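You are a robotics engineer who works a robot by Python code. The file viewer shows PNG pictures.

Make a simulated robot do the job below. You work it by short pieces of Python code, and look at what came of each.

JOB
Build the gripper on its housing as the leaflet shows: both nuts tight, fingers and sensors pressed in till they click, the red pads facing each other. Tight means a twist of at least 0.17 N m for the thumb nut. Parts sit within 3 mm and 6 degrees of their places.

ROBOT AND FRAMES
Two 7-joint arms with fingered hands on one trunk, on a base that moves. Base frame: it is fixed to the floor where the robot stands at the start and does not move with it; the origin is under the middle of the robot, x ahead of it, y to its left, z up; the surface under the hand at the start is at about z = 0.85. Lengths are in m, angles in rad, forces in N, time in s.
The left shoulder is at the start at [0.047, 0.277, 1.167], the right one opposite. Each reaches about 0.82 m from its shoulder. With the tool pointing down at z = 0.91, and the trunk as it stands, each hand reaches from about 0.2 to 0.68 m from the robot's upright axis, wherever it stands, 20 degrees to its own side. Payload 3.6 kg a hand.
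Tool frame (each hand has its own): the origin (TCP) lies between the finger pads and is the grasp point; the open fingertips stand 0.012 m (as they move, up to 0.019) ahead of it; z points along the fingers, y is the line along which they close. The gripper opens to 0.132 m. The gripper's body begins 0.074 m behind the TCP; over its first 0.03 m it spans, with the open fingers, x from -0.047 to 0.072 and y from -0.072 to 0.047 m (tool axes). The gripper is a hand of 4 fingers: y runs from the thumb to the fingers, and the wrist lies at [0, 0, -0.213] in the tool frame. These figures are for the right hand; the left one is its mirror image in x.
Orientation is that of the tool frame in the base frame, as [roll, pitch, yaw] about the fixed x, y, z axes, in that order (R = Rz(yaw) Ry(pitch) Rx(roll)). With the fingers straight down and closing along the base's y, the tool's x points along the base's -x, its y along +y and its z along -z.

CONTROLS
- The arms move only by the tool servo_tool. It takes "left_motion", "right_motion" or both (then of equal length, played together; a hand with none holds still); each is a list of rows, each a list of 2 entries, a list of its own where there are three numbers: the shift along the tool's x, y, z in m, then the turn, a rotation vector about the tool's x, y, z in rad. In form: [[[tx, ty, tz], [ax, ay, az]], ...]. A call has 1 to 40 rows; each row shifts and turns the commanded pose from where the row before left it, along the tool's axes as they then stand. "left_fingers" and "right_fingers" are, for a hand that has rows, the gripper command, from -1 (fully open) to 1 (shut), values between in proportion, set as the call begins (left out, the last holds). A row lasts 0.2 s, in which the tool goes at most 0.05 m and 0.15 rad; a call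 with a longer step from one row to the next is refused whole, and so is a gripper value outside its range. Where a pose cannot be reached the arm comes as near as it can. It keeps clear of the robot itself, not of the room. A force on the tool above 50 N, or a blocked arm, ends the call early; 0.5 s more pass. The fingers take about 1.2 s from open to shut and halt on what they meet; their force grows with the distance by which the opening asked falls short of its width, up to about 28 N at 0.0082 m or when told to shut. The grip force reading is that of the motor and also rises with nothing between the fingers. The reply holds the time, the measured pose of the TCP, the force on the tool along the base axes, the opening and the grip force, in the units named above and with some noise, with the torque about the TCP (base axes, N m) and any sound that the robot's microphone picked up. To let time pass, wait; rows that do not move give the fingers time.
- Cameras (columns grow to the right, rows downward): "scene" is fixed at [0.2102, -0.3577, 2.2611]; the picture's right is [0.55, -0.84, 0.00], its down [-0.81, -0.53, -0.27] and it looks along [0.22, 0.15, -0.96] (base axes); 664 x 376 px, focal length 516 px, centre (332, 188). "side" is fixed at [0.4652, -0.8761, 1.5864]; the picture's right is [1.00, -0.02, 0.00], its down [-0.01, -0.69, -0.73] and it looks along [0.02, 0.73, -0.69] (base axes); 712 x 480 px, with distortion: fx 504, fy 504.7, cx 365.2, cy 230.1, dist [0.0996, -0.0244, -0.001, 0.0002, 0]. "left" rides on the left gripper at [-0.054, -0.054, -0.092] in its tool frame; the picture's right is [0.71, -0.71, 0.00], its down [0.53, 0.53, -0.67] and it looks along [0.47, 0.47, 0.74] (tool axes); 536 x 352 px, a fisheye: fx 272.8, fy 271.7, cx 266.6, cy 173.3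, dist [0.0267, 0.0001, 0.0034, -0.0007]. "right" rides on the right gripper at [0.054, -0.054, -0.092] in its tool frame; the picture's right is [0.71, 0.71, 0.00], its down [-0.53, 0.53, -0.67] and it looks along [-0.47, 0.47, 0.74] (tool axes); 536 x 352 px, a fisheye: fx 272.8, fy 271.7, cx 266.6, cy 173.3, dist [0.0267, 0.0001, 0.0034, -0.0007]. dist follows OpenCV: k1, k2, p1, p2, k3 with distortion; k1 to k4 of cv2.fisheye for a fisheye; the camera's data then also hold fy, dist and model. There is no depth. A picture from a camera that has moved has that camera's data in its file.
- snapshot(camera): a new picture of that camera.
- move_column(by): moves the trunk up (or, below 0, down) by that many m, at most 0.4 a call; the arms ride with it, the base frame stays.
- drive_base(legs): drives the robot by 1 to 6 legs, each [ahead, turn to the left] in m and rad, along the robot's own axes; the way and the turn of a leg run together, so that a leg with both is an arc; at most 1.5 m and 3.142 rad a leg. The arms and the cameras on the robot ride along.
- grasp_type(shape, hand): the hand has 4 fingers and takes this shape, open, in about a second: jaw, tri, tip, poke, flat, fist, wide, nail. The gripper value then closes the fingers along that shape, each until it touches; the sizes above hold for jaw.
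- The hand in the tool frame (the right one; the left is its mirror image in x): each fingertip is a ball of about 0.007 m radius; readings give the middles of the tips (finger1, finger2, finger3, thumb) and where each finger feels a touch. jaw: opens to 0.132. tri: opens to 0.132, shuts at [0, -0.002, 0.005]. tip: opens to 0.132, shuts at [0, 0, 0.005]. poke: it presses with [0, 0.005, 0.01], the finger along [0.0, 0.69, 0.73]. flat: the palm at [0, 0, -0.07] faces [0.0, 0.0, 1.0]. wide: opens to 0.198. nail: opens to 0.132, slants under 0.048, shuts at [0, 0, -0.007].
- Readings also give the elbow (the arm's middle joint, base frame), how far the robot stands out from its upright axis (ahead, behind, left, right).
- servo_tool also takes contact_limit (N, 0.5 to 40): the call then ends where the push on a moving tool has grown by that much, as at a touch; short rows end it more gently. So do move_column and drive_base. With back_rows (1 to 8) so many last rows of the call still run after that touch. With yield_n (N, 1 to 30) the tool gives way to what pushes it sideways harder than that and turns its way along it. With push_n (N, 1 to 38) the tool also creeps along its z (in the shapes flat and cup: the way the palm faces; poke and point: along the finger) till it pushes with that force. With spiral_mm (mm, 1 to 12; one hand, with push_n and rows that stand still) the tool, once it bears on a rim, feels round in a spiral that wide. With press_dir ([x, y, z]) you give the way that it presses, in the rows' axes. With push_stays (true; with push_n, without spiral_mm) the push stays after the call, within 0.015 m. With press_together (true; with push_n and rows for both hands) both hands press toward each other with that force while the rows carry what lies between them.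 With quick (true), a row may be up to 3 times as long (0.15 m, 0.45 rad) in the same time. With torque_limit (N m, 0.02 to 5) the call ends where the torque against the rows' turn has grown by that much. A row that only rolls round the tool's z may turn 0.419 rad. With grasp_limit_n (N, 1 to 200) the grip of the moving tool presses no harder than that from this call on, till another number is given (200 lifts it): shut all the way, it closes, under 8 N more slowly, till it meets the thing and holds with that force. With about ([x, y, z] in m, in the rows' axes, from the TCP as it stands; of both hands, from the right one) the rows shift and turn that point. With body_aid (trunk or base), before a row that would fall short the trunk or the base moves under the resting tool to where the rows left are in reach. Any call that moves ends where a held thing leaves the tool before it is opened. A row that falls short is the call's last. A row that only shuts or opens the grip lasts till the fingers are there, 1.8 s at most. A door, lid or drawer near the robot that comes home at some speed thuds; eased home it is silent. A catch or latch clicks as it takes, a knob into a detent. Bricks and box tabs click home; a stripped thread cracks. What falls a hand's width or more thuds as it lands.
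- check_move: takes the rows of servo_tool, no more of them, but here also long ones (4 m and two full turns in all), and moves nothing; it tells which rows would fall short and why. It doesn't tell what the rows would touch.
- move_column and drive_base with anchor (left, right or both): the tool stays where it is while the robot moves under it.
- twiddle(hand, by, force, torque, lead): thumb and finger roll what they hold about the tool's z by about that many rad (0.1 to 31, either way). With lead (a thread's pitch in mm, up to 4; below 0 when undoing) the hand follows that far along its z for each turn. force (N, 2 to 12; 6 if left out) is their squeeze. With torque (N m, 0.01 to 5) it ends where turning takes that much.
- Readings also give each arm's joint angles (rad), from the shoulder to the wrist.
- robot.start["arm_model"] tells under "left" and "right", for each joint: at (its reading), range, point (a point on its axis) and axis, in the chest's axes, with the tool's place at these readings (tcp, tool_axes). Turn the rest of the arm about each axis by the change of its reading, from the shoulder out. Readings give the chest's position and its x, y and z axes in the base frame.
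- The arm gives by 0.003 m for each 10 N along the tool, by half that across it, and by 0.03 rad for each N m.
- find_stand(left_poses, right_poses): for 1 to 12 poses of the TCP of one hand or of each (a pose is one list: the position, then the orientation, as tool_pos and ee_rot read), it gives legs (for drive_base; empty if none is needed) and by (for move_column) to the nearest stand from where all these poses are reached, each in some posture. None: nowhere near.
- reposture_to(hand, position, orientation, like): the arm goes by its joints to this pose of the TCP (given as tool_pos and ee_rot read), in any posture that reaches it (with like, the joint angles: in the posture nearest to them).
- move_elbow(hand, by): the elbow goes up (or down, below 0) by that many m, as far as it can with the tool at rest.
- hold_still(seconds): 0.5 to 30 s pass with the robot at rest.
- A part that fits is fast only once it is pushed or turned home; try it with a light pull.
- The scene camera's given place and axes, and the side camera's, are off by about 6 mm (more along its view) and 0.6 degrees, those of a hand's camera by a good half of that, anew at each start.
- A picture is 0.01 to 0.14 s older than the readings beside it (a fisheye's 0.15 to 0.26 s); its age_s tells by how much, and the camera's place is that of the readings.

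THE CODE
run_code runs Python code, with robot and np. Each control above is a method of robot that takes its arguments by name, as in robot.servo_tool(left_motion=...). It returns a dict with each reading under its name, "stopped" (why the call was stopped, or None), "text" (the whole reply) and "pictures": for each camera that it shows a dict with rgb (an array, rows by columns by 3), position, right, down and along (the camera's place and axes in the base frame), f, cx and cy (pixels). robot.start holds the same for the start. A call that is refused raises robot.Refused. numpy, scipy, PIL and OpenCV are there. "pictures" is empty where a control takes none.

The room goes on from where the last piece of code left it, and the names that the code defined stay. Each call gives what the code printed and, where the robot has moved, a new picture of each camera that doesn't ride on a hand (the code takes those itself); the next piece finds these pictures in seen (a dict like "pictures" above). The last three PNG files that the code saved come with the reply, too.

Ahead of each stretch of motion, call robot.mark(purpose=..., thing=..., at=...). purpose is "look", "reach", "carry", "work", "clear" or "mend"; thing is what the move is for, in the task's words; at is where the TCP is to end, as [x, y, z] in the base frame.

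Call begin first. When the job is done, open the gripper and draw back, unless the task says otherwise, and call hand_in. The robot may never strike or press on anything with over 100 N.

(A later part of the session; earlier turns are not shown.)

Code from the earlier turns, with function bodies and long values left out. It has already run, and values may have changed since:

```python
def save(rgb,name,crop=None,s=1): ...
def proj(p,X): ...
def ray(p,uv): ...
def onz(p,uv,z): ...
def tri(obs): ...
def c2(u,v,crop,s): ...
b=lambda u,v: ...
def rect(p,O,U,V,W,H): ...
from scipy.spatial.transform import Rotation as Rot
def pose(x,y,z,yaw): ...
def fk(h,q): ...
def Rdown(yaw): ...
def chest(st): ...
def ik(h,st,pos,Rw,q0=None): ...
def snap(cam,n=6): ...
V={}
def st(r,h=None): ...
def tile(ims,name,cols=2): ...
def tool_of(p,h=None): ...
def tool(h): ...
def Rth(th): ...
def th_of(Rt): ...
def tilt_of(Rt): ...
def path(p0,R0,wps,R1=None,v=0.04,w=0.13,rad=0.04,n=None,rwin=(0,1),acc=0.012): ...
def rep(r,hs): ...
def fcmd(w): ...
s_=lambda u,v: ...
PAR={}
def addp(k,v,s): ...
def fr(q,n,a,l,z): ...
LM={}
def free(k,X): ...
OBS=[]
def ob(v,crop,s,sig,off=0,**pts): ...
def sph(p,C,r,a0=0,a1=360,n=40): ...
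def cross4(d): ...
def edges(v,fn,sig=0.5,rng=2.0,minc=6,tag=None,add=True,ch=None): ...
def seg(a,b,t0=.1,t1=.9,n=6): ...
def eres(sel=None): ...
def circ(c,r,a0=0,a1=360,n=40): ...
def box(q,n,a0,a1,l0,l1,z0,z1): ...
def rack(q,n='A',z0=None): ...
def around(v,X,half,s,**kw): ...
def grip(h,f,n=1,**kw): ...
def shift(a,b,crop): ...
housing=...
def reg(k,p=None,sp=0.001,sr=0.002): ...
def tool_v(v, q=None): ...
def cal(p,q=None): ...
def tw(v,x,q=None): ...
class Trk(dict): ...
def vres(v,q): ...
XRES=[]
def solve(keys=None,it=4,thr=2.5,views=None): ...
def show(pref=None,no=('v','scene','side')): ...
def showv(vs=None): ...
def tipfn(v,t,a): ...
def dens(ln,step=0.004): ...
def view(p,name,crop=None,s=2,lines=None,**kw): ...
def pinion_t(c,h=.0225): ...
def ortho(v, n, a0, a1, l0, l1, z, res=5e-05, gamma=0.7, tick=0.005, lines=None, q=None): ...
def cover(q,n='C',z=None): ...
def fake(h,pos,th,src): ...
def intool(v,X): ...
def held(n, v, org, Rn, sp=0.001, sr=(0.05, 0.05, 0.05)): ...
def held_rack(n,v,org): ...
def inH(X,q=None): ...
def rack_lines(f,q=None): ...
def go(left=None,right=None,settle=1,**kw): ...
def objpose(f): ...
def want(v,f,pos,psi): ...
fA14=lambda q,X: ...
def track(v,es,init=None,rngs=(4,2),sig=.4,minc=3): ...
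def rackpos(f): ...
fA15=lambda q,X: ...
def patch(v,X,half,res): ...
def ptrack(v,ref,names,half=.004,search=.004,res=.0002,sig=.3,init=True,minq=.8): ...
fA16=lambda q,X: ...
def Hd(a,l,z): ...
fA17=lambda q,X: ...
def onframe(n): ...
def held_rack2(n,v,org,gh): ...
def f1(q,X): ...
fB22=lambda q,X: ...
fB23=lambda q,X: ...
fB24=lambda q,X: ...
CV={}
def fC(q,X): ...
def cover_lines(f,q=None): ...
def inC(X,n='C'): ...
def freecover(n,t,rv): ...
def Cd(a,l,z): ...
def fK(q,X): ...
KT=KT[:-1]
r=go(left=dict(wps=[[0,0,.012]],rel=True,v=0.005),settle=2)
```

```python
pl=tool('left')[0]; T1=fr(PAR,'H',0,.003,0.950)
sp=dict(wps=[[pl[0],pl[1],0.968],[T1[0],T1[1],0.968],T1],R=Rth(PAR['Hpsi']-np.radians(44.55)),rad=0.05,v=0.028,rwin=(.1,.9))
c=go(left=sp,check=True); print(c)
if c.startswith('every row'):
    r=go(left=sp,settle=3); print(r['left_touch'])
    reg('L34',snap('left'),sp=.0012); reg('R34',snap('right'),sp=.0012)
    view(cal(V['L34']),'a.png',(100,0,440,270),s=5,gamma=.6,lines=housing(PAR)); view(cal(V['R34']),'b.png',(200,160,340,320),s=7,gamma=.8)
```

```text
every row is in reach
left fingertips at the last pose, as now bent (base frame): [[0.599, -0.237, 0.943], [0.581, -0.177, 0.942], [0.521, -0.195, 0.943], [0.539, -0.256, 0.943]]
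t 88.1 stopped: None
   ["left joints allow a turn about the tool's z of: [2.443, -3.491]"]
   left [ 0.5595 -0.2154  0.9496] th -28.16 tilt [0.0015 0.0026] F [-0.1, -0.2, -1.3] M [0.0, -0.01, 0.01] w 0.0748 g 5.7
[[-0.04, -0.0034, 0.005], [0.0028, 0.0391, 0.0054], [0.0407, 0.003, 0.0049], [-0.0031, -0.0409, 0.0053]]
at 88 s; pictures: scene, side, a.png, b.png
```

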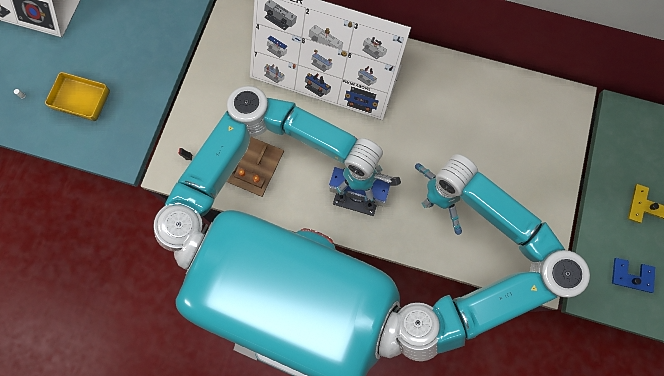

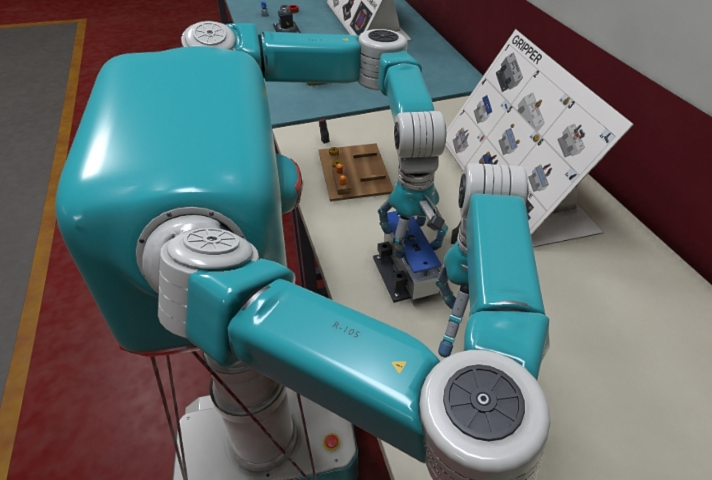

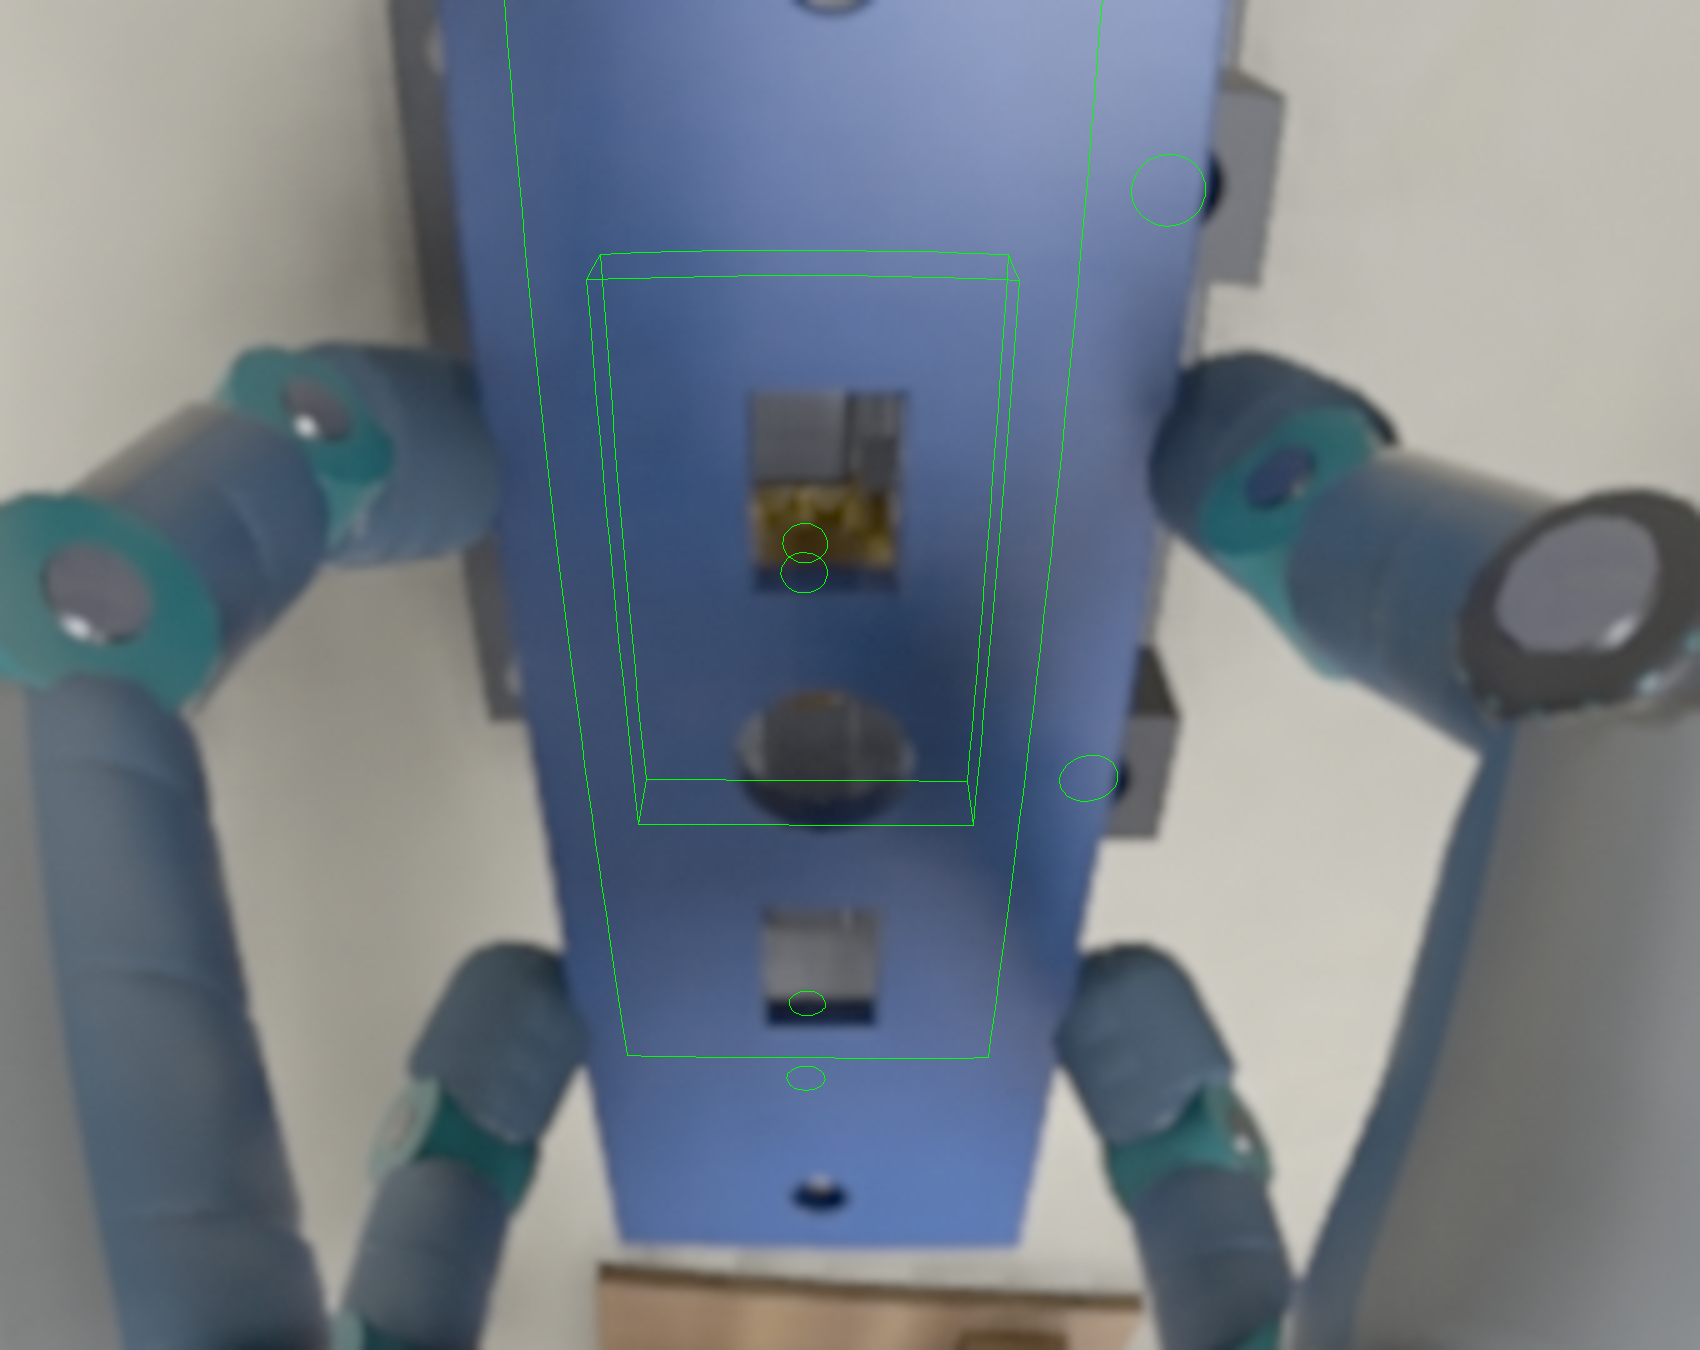

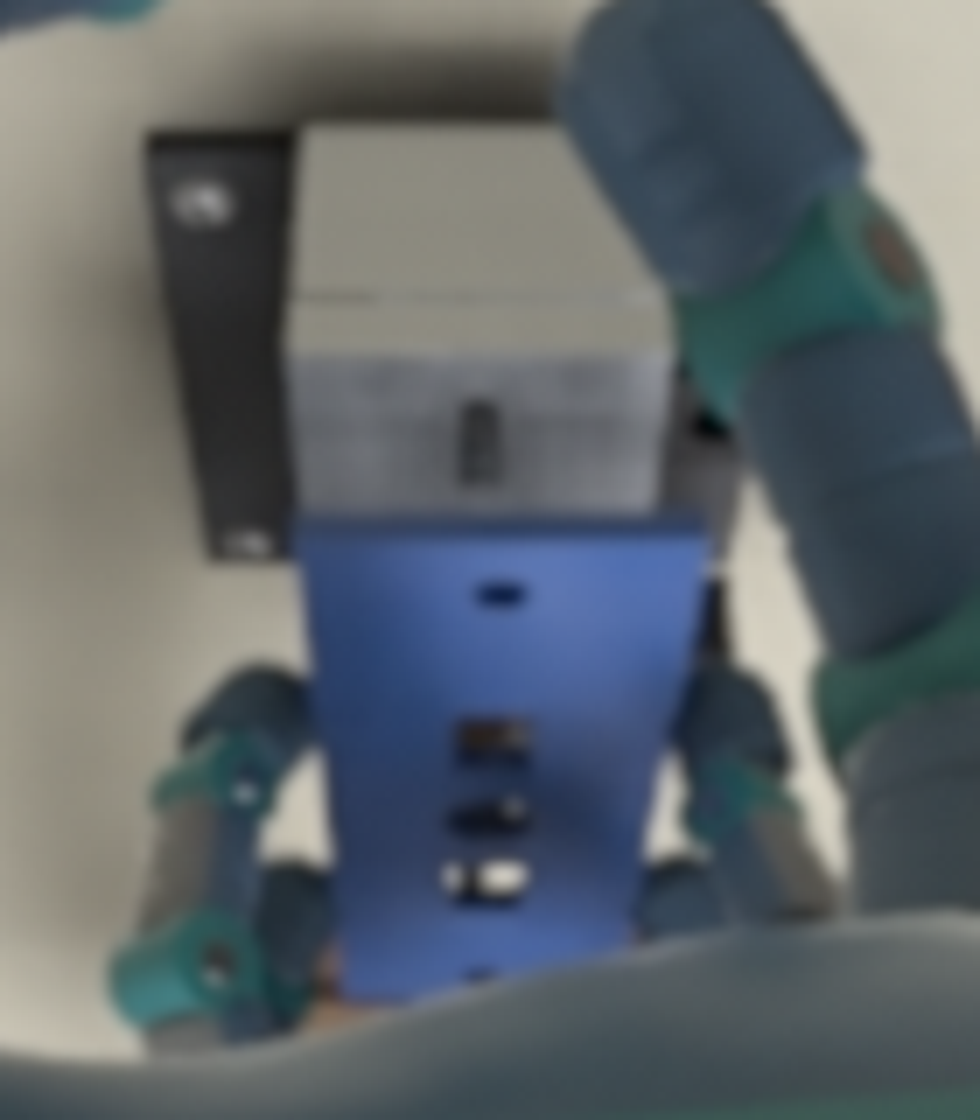

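```python
OBS[:]=[o for o in OBS if not(o[0] in('L29','L30') and o[1] in('t2','sens2'))]
Rk=Rot.from_euler('z',np.radians(44.55)).as_matrix(); RNc=(Rth(0).T@Rk)
fHC0=held('HC','L34',[-.0017,-.0022,.004],RNc,sp=.0015,sr=(.02,.02,.02))
for k,g_ in CV.items(): LM['HC'+k]=lambda q,g_=g_:fHC0(q,g_(q))
LM['HCwinR']=lambda q:fHC0(q,[0,-q['wl'],0]); LM['HCwinL']=lambda q:fHC0(q,[0,q['wl'],0])
for n,sg,s2_ in (('sRo',-1,-1),('sRi',-1,1),('sLi',1,-1),('sLo',1,1)): LM[n]=lambda q,sg=sg,s2_=s2_:fr(q,'H',q['sba'],sg*q['sl']+s2_*q['sbw']/2,q['sz'])
ob('L34',(100,0),5,.5,sRo=(1287,96),sRi=(1259,286),sLi=(1180,716),sLo=(1158,838),b2=(490,720),r1p4=(846,484),
   HCwR3=(749,391),HCwR4=(910,391),HCwR2=(753,592),HCwR1=(899,593),HCwL3=(762,905),HCwL4=(883,906),HCwL2=(766,1025),HCwL1=(877,1025),HCholeL=(820,1195),HCk2=(619,1244),HCk1=(1019,1248))
ob('R34',(200,160),7,.45,h3=(286,354),h4=(674,352),studbR=(479,405),studR=(479,480),HCk3=(299,535),HCk4=(709,540),HCholeR=(501,594),HCwinR=(495,744),HCmid=(490,816),HCwinL=(486,882),b3=(148,148),b2=(212,563))
ob('R26',(180,160),7,.45,h3=(426,345),h4=(815,345),h2=(484,850),h1=(742,847),p3=(486,538),p4=(754,538),p2=(503,745),p1=(728,745),hub=(618,721),r1post=(616,668),b3=(287,150),b2=(352,560),studbR=(620,402),studR=(620,484),sockL=(816,682))
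def tie(a,b,sp=.0002,sr=.0004): XRES.append(lambda q:np.array([(q[f'v{a}_{c}{i}']-q[f'v{b}_{c}{i}'])/(sp if c=='t' else sr) for c in 'tr' for i in range(3)]))
tie('R26','R34')
solve(it=2)
for e in [('HCk3','HCk2',.12,.25,4),('HCk3','HCk2',.42,.6,4),('HCk3','HCk2',.8,.97,4),('HCk4','HCk1',.12,.25,4),('HCk4','HCk1',.42,.6,4),('HCk4','HCk1',.8,.97,4),('b3','b2',.05,.4,5),('sRo','sRi',.15,.85,4),('sLi','sLo',.15,.85,3)]: edges('L34',seg(*e),sig=.4,rng=2,tag=e[:2],minc=2)
solve(it=3); show(('H','left','sb','s')); showv(['L34','R26','R34']); eres(['L34'])
def covpos(f):
    for k in ('holeL','mid','holeR'): print(k,inH(f(PAR,CV[k](PAR)))*1000,end=' | ')
    print('edges z',inH(f(PAR,[[-.026,0,0],[.026,0,0]]))[:,2]*1000)
covpos(fHC0)
```

```text
outlier L29 KwL4 [ 1.4 -0. ]
  outlier L30 KwL4 [-0.8 -0.2]
  outlier L7 t3 [ 1.1 -2. ]
  outlier R13 HAp4 [ 0.2 -1.3]
  outlier R14 hub [-1.4  0.3]
  outlier R17 studR [-0.  -0.8]
  outlier R18 hub [-1.6 -0.1]
  outlier R18 r1p4 [1.2 0.5]
  outlier R26 r1post [-0.1  1.9]
  outlier R4 b3 [-0.1  3.6]
rms 0.75
  outlier L29 KwL4 [1.4 0. ]
  outlier L30 KwL4 [-0.8 -0.2]
  outlier L7 t3 [ 1.1 -2. ]
  outlier R13 HAp4 [ 0.2 -1.2]
  outlier R14 hub [-1.5  0.3]
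  outlier R17 studR [ 0.  -0.8]
  outlier R18 hub [-1.6 -0.1]
  outlier R18 r1p4 [1.2 0.5]
  outlier R26 r1post [-0.   1.9]
  outlier R4 b3 [0.  3.8]
rms 0.75
left_t0 0.6±0.3; left_r0 -1.4±1.3; left_t1 0.0±0.4; left_r1 -5.8±1.4; left_t2 1.5±0.6; left_r2 1.3±1.4; scene_t0 -1.9±5.0; scene_r0 6.2±3.6; scene_t1 0.9±5.2; scene_r1 -2.4±3.4; scene_t2 -6.9±2.7; scene_r2 4.9±2.0; side_t0 -2.8±3.1; side_r0 -1.5±2.7; side_t1 0.1±2.9; side_r1 -0.9±3.0; side_t2 0.1±2.5; side_r2 -1.1±3.2; Hx 562.3±0.3; Hy -217.6±0.3; Hpsi 291.0±1.4; Hz 913.9±0.5; HW 52.1±0.1; HL 155.7±0.3; sa -38.0±0.1; sl 39.9±0.1; sz 896.6±0.6; studz 927.2±0.5; sens1_x 424.4±0.9; sens1_y 81.6±0.6; sens1_z 892.1±1.2; sens2_x 432.5±0.8; sens2_y 37.2±0.5; sens2_z 892.1±1.1; sbw 21.7±0.3; sba -49.0±0.2; HA_t0 0.9±0.3; HA_r0 36.2±6.8; HA_t1 0.4±0.3; HA_r1 -42.8±9.1; HA_t2 4.0±0.5; HA_r2 -16.3±7.2; HB_t0 -0.8±0.3; HB_r0 21.9±7.1; HB_t1 0.2±0.3; HB_r1 -33.4±10.8; HB_t2 3.3±0.5; HB_r2 -7.1±7.8; HC_t0 -1.8±0.3; HC_r0 1.0±5.0; HC_t1 -2.1±0.3; HC_r1 2.2±5.1; HC_t2 4.3±0.6; HC_r2 0.4±1.7
L34 [-0.2  0.9 -0.9  0.1  0.4  0.6]
R26 [ 0.3 -0.7  0.9 -0.3 -0.9 -1.4]
R34 [ 0.2 -0.8  0.8 -0.4 -0.9 -1.3]
L34 ('HCk3', 'HCk2') [-0.1 -0.2  0.1]
L34 ('HCk3', 'HCk2') [-0.3  0.2  0.2  0.2]
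L34 ('HCk3', 'HCk2') [ 0.2  0.1  0.1 -0. ]
L34 ('HCk4', 'HCk1') [-0.5  0.2 -0.2]
L34 ('HCk4', 'HCk1') [ 0.2  0.   0.2 -0.3]
L34 ('HCk4', 'HCk1') [-0.4 -0.2 -0.3 -0.3]
L34 ('b3', 'b2') [-0.1 -0.1 -0.1  0.  -0.1]
L34 ('sRo', 'sRi') [0.2 0.2 0.2 0.1]
L34 ('sLi', 'sLo') [-0.1 -0.1 -0.2]
holeL [ -1.7795  67.1889 944.5488] | mid [ -2.0829   1.0654 944.3429] | holeR [ -2.3863 -65.0581 944.137 ] | edges z [944.3535 944.3323]
at 88 s; pictures: none, as the robot has not moved
```

```python
pd,Rd=want('L34',fHC0,fr(PAR,'H',0,0,0.9415),PAR['Hpsi']); print(pd-tool_v('L34')[0])
r=go(left=dict(view='L34',wps=[pd],R=Rd,v=0.002),settle=3)
reg('L35',snap('left'),sp=.0015,sr=.003); reg('R35',snap('right'),sp=.0012)
TC=['sRo','sRi','sLi','sLo','b2']
ptrack('L35','L34',TC,half=.003,search=.003)
fC35=lambda q,X:fHC0(q,X,'L35'); covpos(fC35)
for k in ('t0','t1','t2','r0','r1','r2'): PAR['vR35_'+k]=PAR['vR34_'+k]
view(cal(V['L35']),'a.png',(170,0,380,270),s=5,gamma=.6,lines=[(l,(255,0,0)) for l in cover_lines(fC35)]+box(PAR,'H',PAR['sba'],-.026,-PAR['sl']-PAR['sbw']/2,-PAR['sl']+PAR['sbw']/2,PAR['sz'],PAR['sz'])[:1])
view(cal(V['R35']),'b.png',(215,190,320,310),s=9,gamma=.8,lines=[(l,(255,0,0)) for l in cover_lines(fC35)]+housing(PAR)[:1])
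```

```text
[ 0.0023 -0.0004 -0.0029]
t 89.6 stopped: None
   ["left joints allow a turn about the tool's z of: [2.443, -3.665]"]
   left [ 0.5616 -0.2145  0.9453] th -27.70 tilt [-0.      0.0019] F [-0.9, -0.1, -1.0] M [0.04, 0.0, 0.0] w 0.0756 g 4.8
rms 0.34
rms 0.27
['sRo 1.00 (-0.1,0.0)', 'sRi 0.99 (0.0,-0.0)', 'sLi 1.00 (-0.1,0.1)', 'sLo 1.00 (-0.1,0.0)', 'b2 1.00 (0.1,-0.1)']
L35 [ 0.1 -0.8 -0.   1.3 -0.5  2.5]
holeL [ -0.3943  65.717  941.2265] | mid [ -0.0453  -0.4061 940.9821] | holeR [  0.3037 -66.5293 940.7378] | edges z [941.0052 940.9591]
at 90 s; pictures: scene, side, a.png, b.png
```

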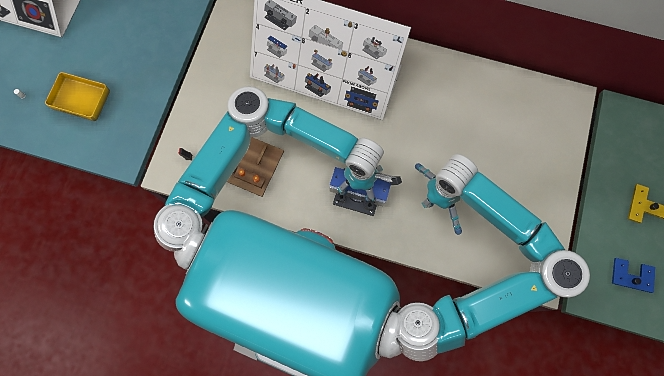

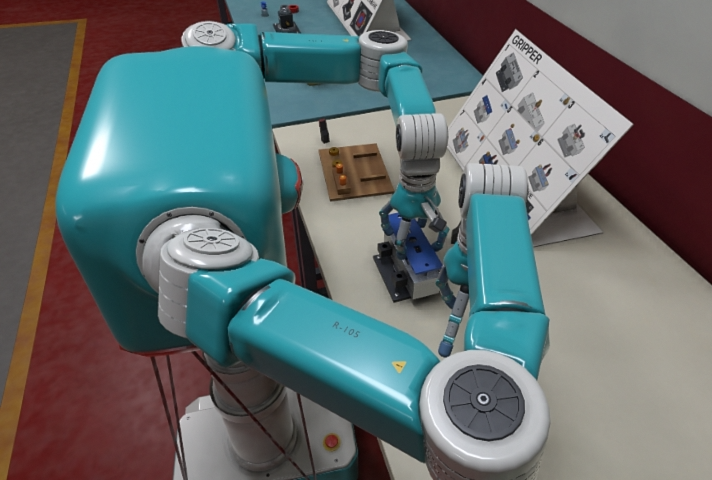

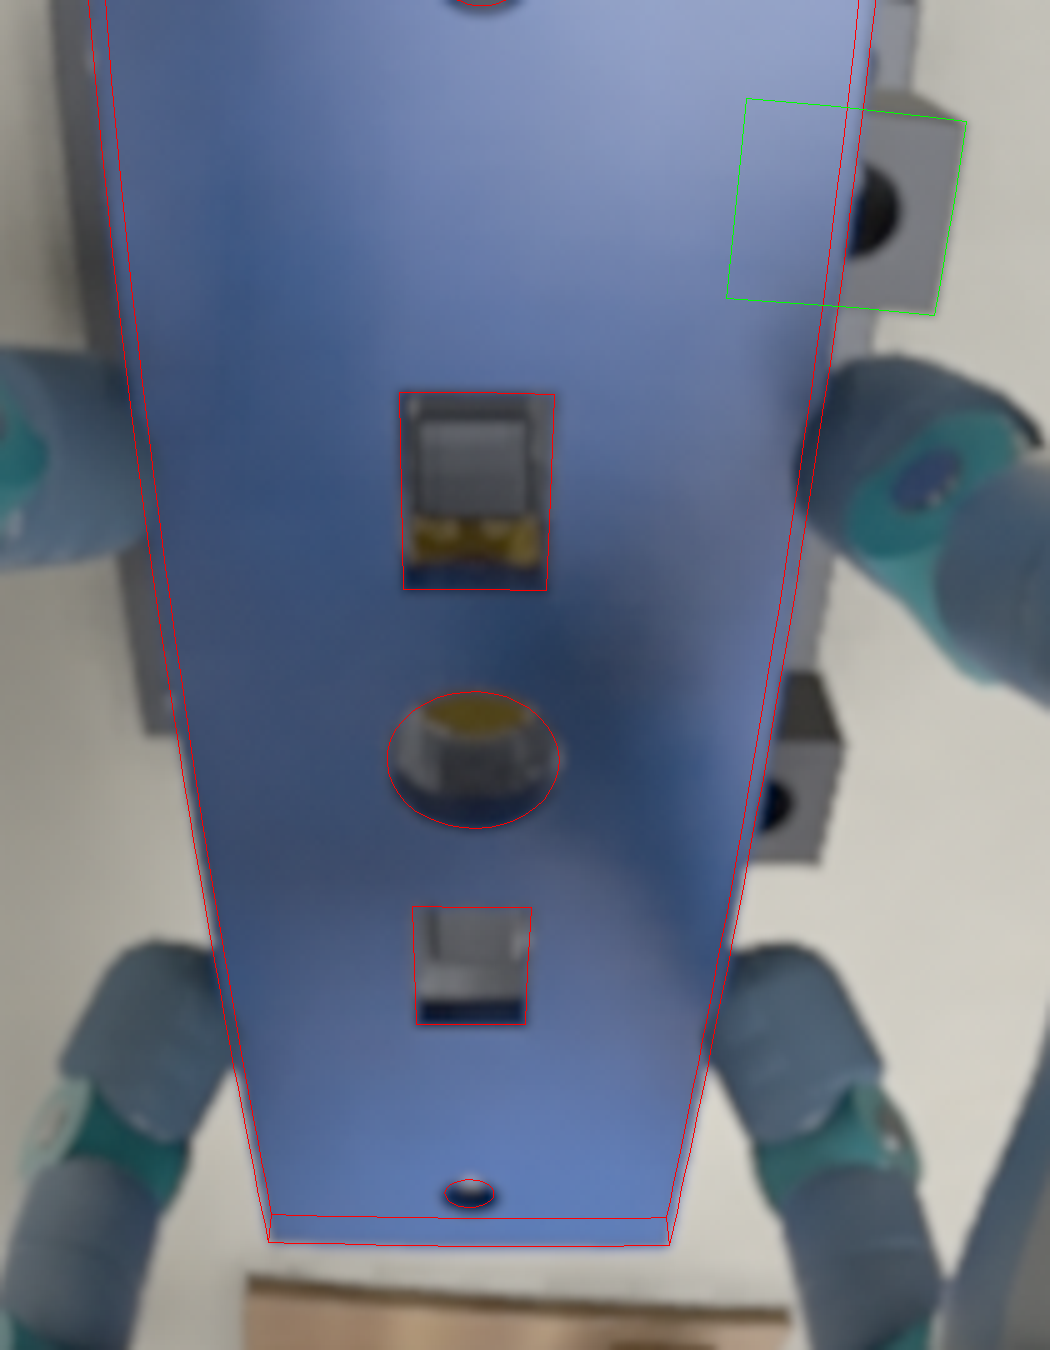

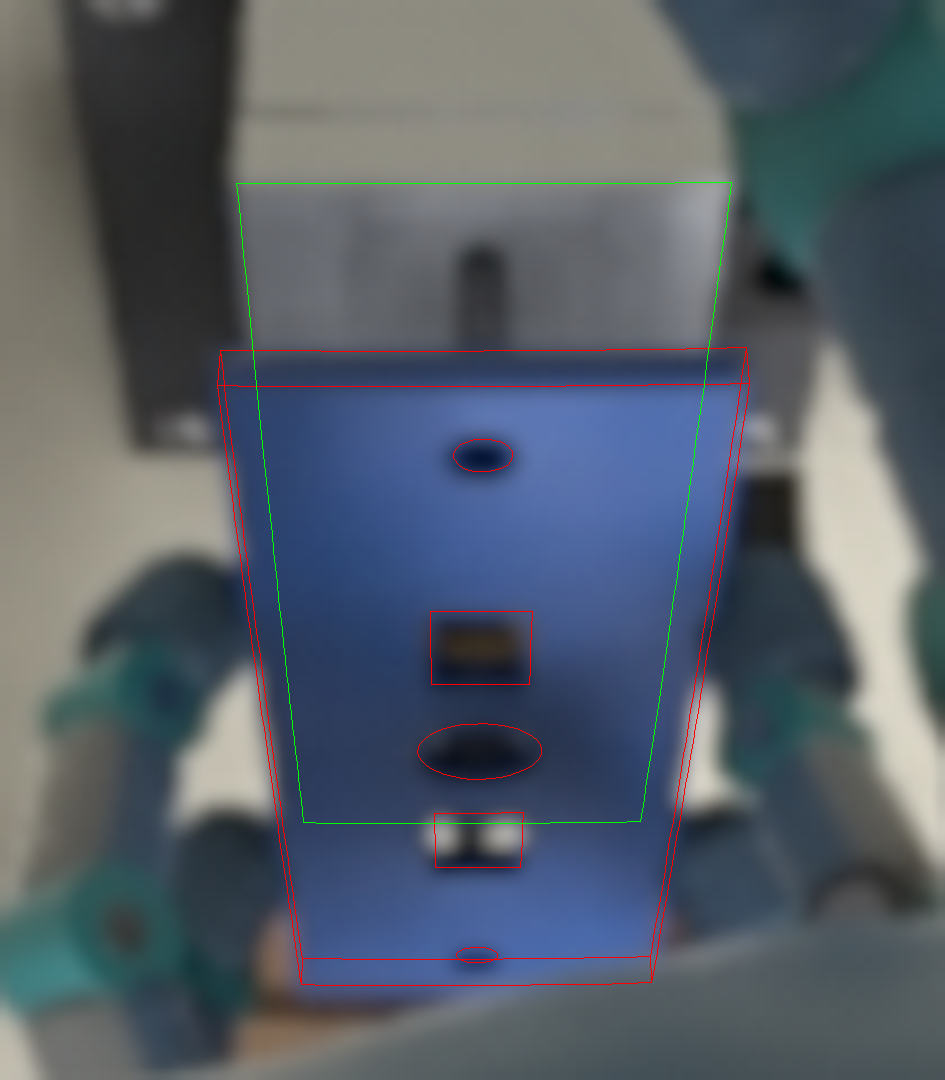

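```python
pd,Rd=want('L35',fC35,fr(PAR,'H',0,0,0.9405),PAR['Hpsi']); print(pd-tool_v('L35')[0])
r=go(left=dict(view='L35',wps=[pd,pd-[0,0,.0205]],R=Rd,v=0.0018,rad=.0003,rwin=(0,.06)),contact_limit=2.5,settle=0); print(r.get('left_touch'))
r=robot.hold_still(seconds=0.5); rep(r,['left'])
reg('L36',snap('left'),sp=.0015,sr=.003); reg('R36',snap('right'),sp=.0012)
ptrack('L36','L35',TC,half=.003,search=.003)
fC36=lambda q,X:fHC0(q,X,'L36'); covpos(fC36)
for k in ('t0','t1','t2','r0','r1','r2'): PAR['vR36_'+k]=PAR['vR34_'+k]
view(cal(V['L36']),'a.png',(150,0,400,270),s=5,gamma=.6,lines=[(l,(255,0,0)) for l in cover_lines(fC36)])
view(cal(V['R36']),'b.png',(215,190,320,310),s=9,gamma=.8,lines=[(l,(255,0,0)) for l in cover_lines(fC36)]+housing(PAR)[:1])
```

```text
[-0.0001  0.0004 -0.0005]
t 93.1 stopped: None
   ["left joints allow a turn about the tool's z of: [2.443, -3.665]"]
   left [ 0.5628 -0.2149  0.9263] th -28.20 tilt [ 0.0041 -0.0044] F [-0.2, -0.5, -1.4] M [0.0, 0.01, -0.01] w 0.0747 g 5.7
[[-0.0403, -0.0033, 0.0043], [0.0039, 0.0403, 0.0047], [0.0395, 0.0032, 0.006], [-0.0037, -0.0409, 0.0048]]
t 93.6 stopped: None
   left [ 0.5623 -0.2146  0.9262] th -28.24 tilt [ 0.0043 -0.0045] F [0.3, -0.3, -1.3] M [0.0, -0.03, -0.02] w 0.0747 g 2.9
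rms 0.25
rms 0.23
['sRo 1.00 (-0.0,0.0)', 'sRi lost 0.62', 'sLi 1.00 (-0.0,-0.0)', 'sLo lost 0.73', 'b2 1.00 (0.1,-0.0)']
L36 [-0.4 -0.7 -1.7  0.1  0.7  1.8]
holeL [  0.5111  65.602  919.9016] | mid [  0.1935  -0.5211 920.1987] | holeR [ -0.1241 -66.6442 920.4959] | edges z [920.2008 920.1966]
at 94 s; pictures: scene, side, a.png, b.png
```

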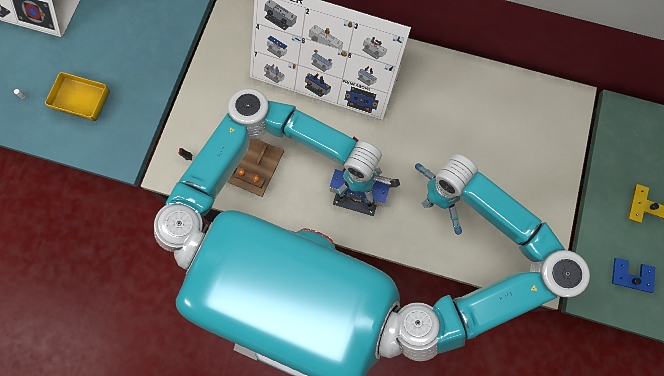

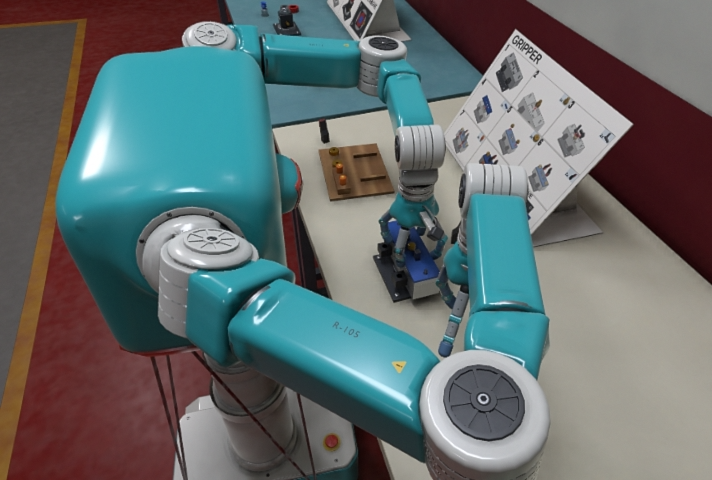

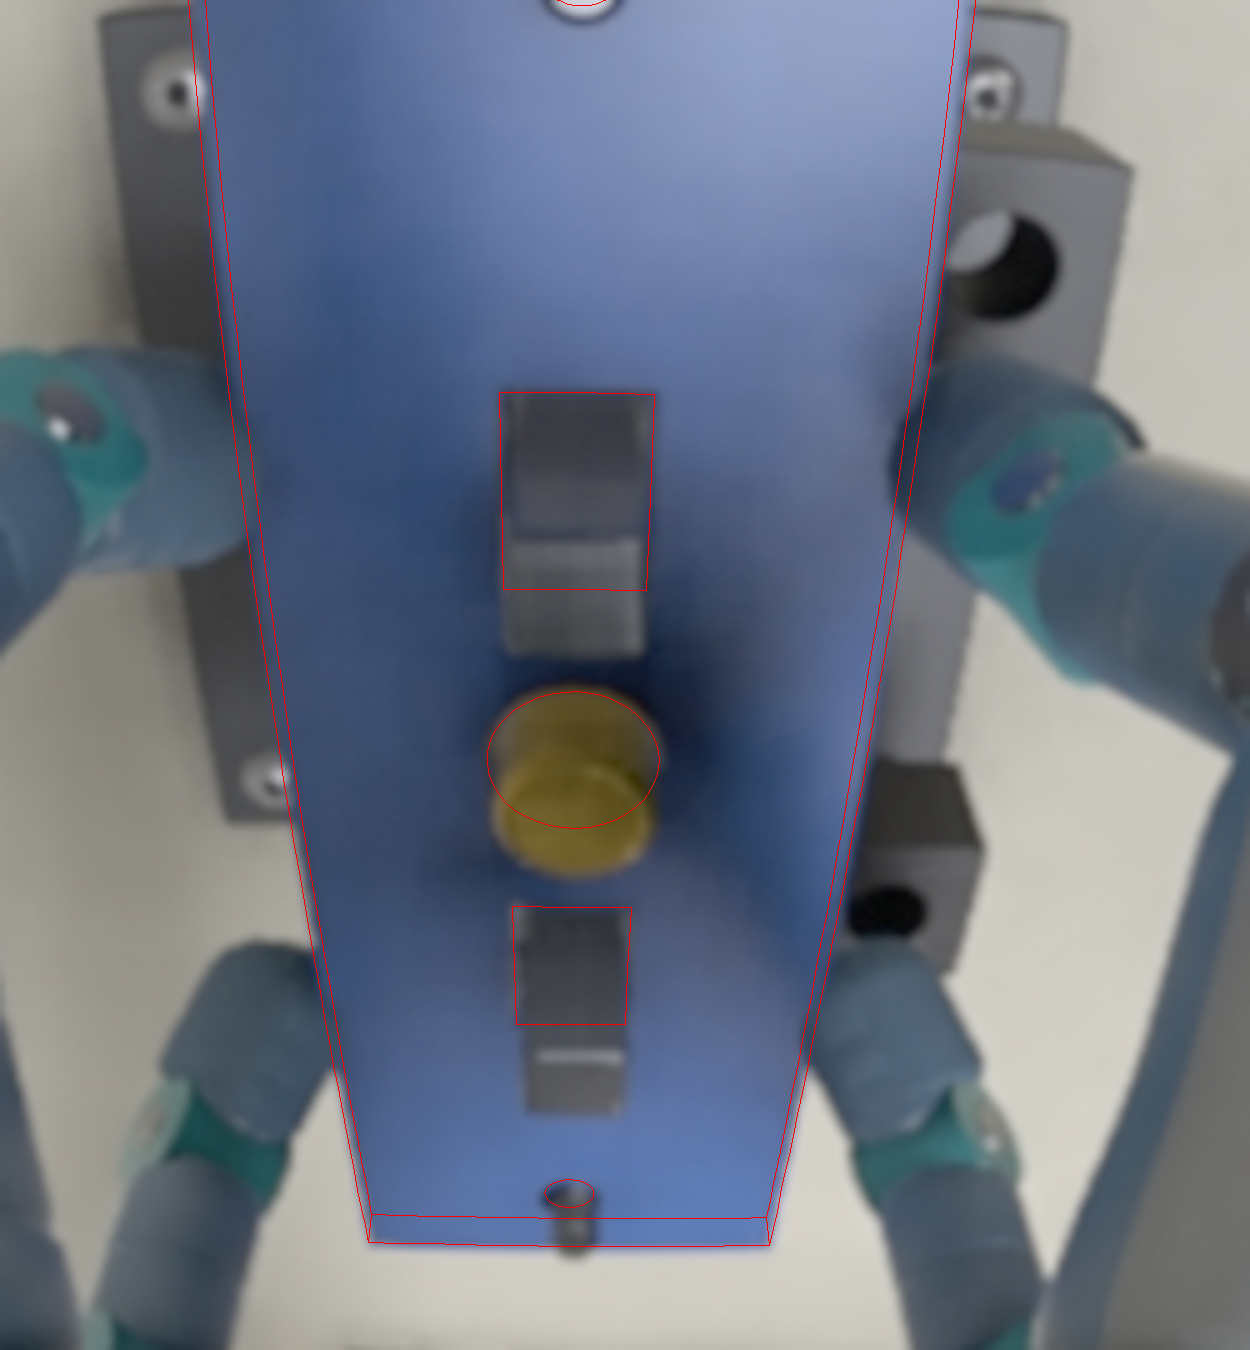

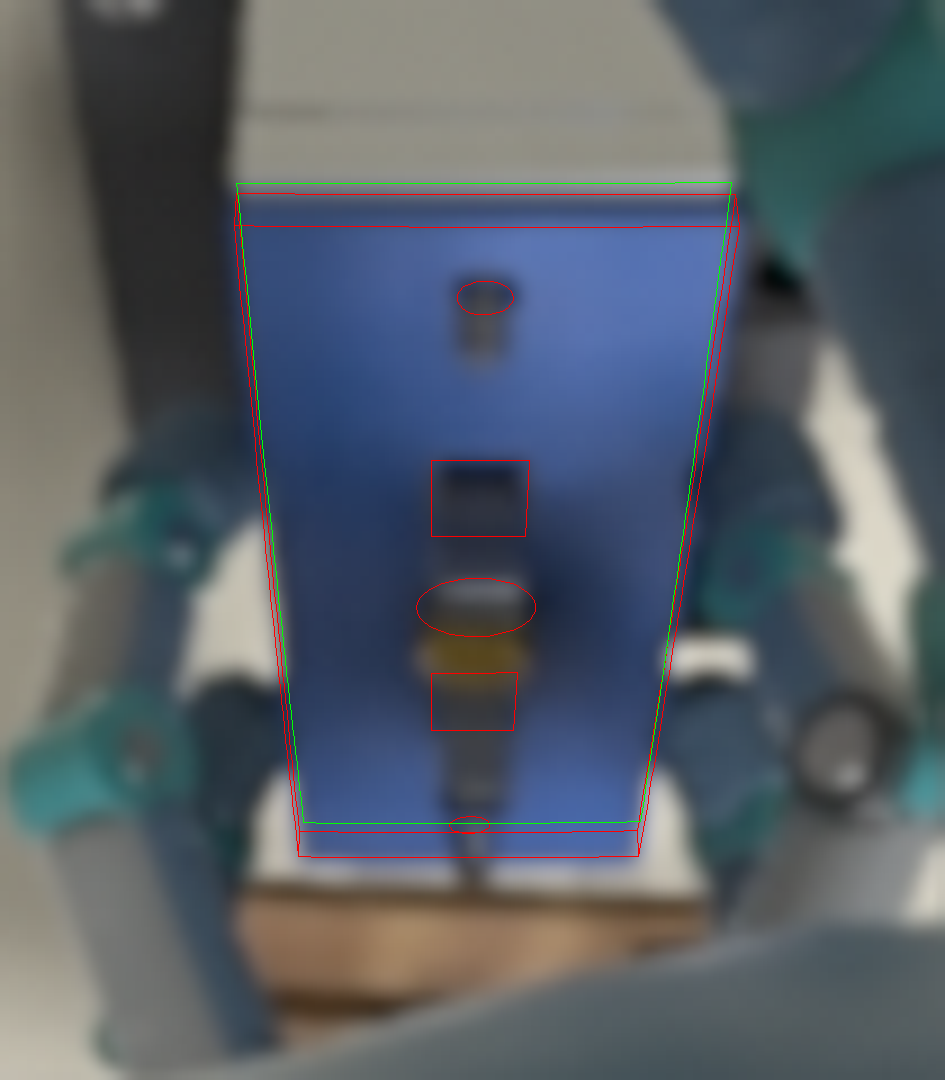

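```python
r=go(left=dict(wps=[[0,0,-.003]],rel=True,v=0.001),contact_limit=2.5,settle=0); print(r.get('left_touch'))
robot.mark(purpose='clear',thing='cover',at=list(fr(PAR,'H',0,0,0.97)))
r=grip('left',fcmd(0.092),n=3)
reg('L37',snap('left'),sp=.0015,sr=.003); reg('R37',snap('right'),sp=.0012)
for k in ('t0','t1','t2','r0','r1','r2'): PAR['vR37_'+k]=PAR['vR34_'+k]
def fCH(q,X): X=np.asarray(X,float); return fr(q,'H',X[...,0],X[...,1],X[...,2]+q['Hz']+q['Ct'])
tile([view(cal(V['L37']),None,(150,0,400,270),s=4,gamma=.6),view(cal(V['R37']),None,(215,190,320,310),s=9,gamma=.8,lines=[(l,(255,0,0)) for l in cover_lines(fCH)])],'a.png')
X=LM['nut2'](PAR)
tile([around(v,X-[0,0,.008],h,int(400/h)/1.0,gamma=.7) for v,h in (('L33',40),('L3',20),('D28',12),('L1',14),('R0',14),('L25',40))],'b.png',3)
```

```text
t 95.5 stopped: stopped in row 5 (left hand): the force on the tool changed by as much as was asked; the commanded pose now lies on the row's line, as far along as the tool got
   ["left joints allow a turn about the tool's z of: [2.443, -3.665]", "stopped in row 5 (left hand): the force on the tool changed by as much as was asked; the commanded pose now lies on the row's line, as far along as the tool got"]
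   left [ 0.563  -0.2157  0.9238] th -28.23 tilt [ 0.0051 -0.0044] F [0.3, 0.2, 2.0] M [0.0, 0.01, 0.02] w 0.0755 g 1.9
[[-0.0397, -0.0036, 0.0055], [0.0043, 0.0412, 0.0044], [0.0404, 0.004, 0.0061], [-0.0042, -0.0406, 0.0043]]
t 97.0 stopped: None
   ["left joints allow a turn about the tool's z of: [2.443, -3.665]"]
   left [ 0.5629 -0.2159  0.9233] th -28.24 tilt [ 0.0048 -0.0043] F [-0.2, 0.0, -0.3] M [-0.01, 0.0, 0.02] w 0.0898 g 0.0
   tips [[-0.0533, -0.0003, 0.0057], [0.0003, 0.0529, 0.0041], [0.0523, 0.0003, 0.0052], [0.0004, -0.0519, 0.0047]] {}
at 97 s; pictures: scene, side, a.png
```

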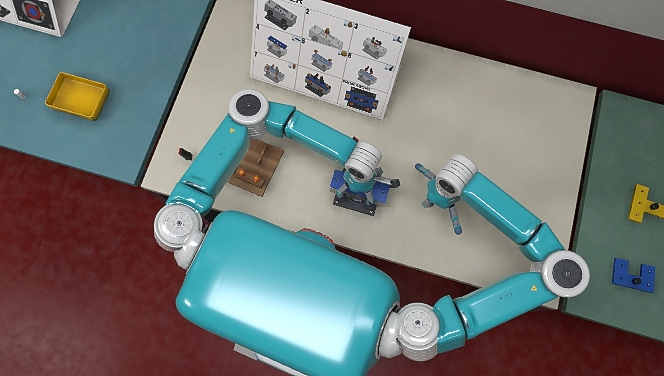

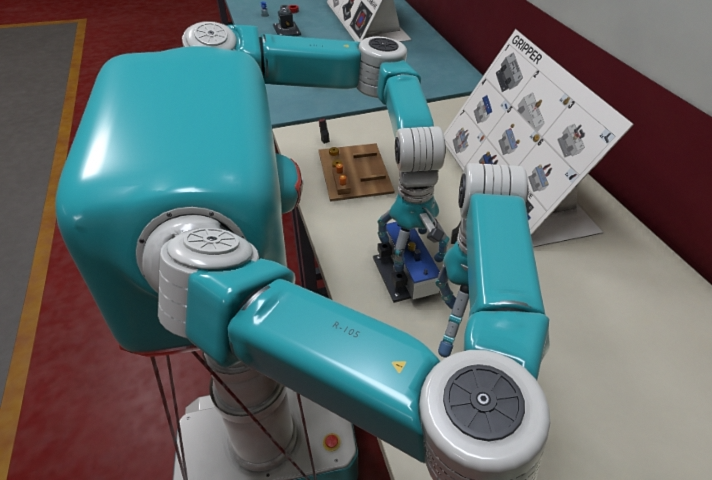

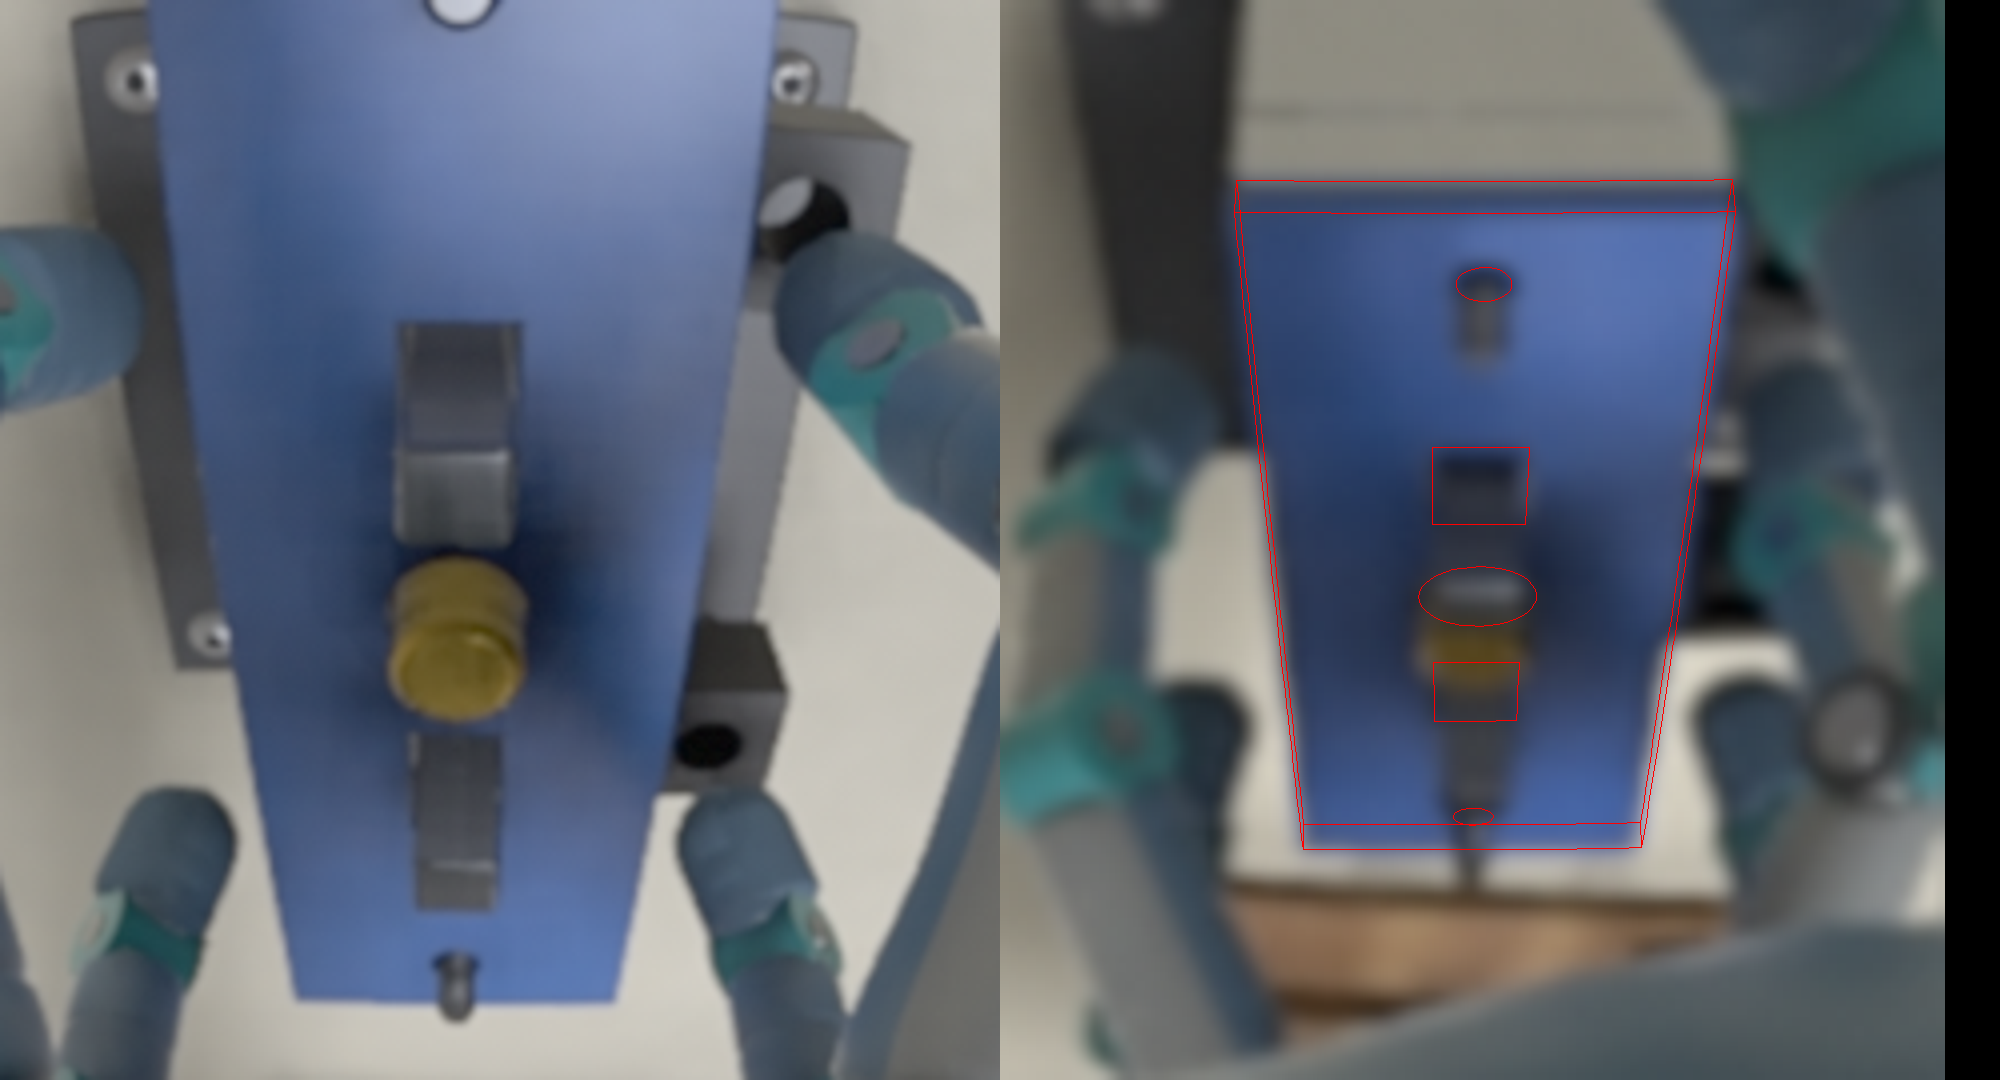

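```python
def nutl(c,R=.013,h=.01): return [circ(c,R),circ(np.array(c)-[0,0,h],R),circ(c,.0025)]
X=LM['nut2'](PAR); X1=LM['nut1'](PAR)
tile([around(v,Y-[0,0,.006],h,250/h,gamma=.7,lines=nutl(Y)) for v,Y,h in (('L33',X,40),('L3',X,20),('D28',X,12),('L4',X1,25),('R0',X1,14),('L33',X1,30))],'b.png',3)
```

```text
at 97 s; pictures: b.png
```

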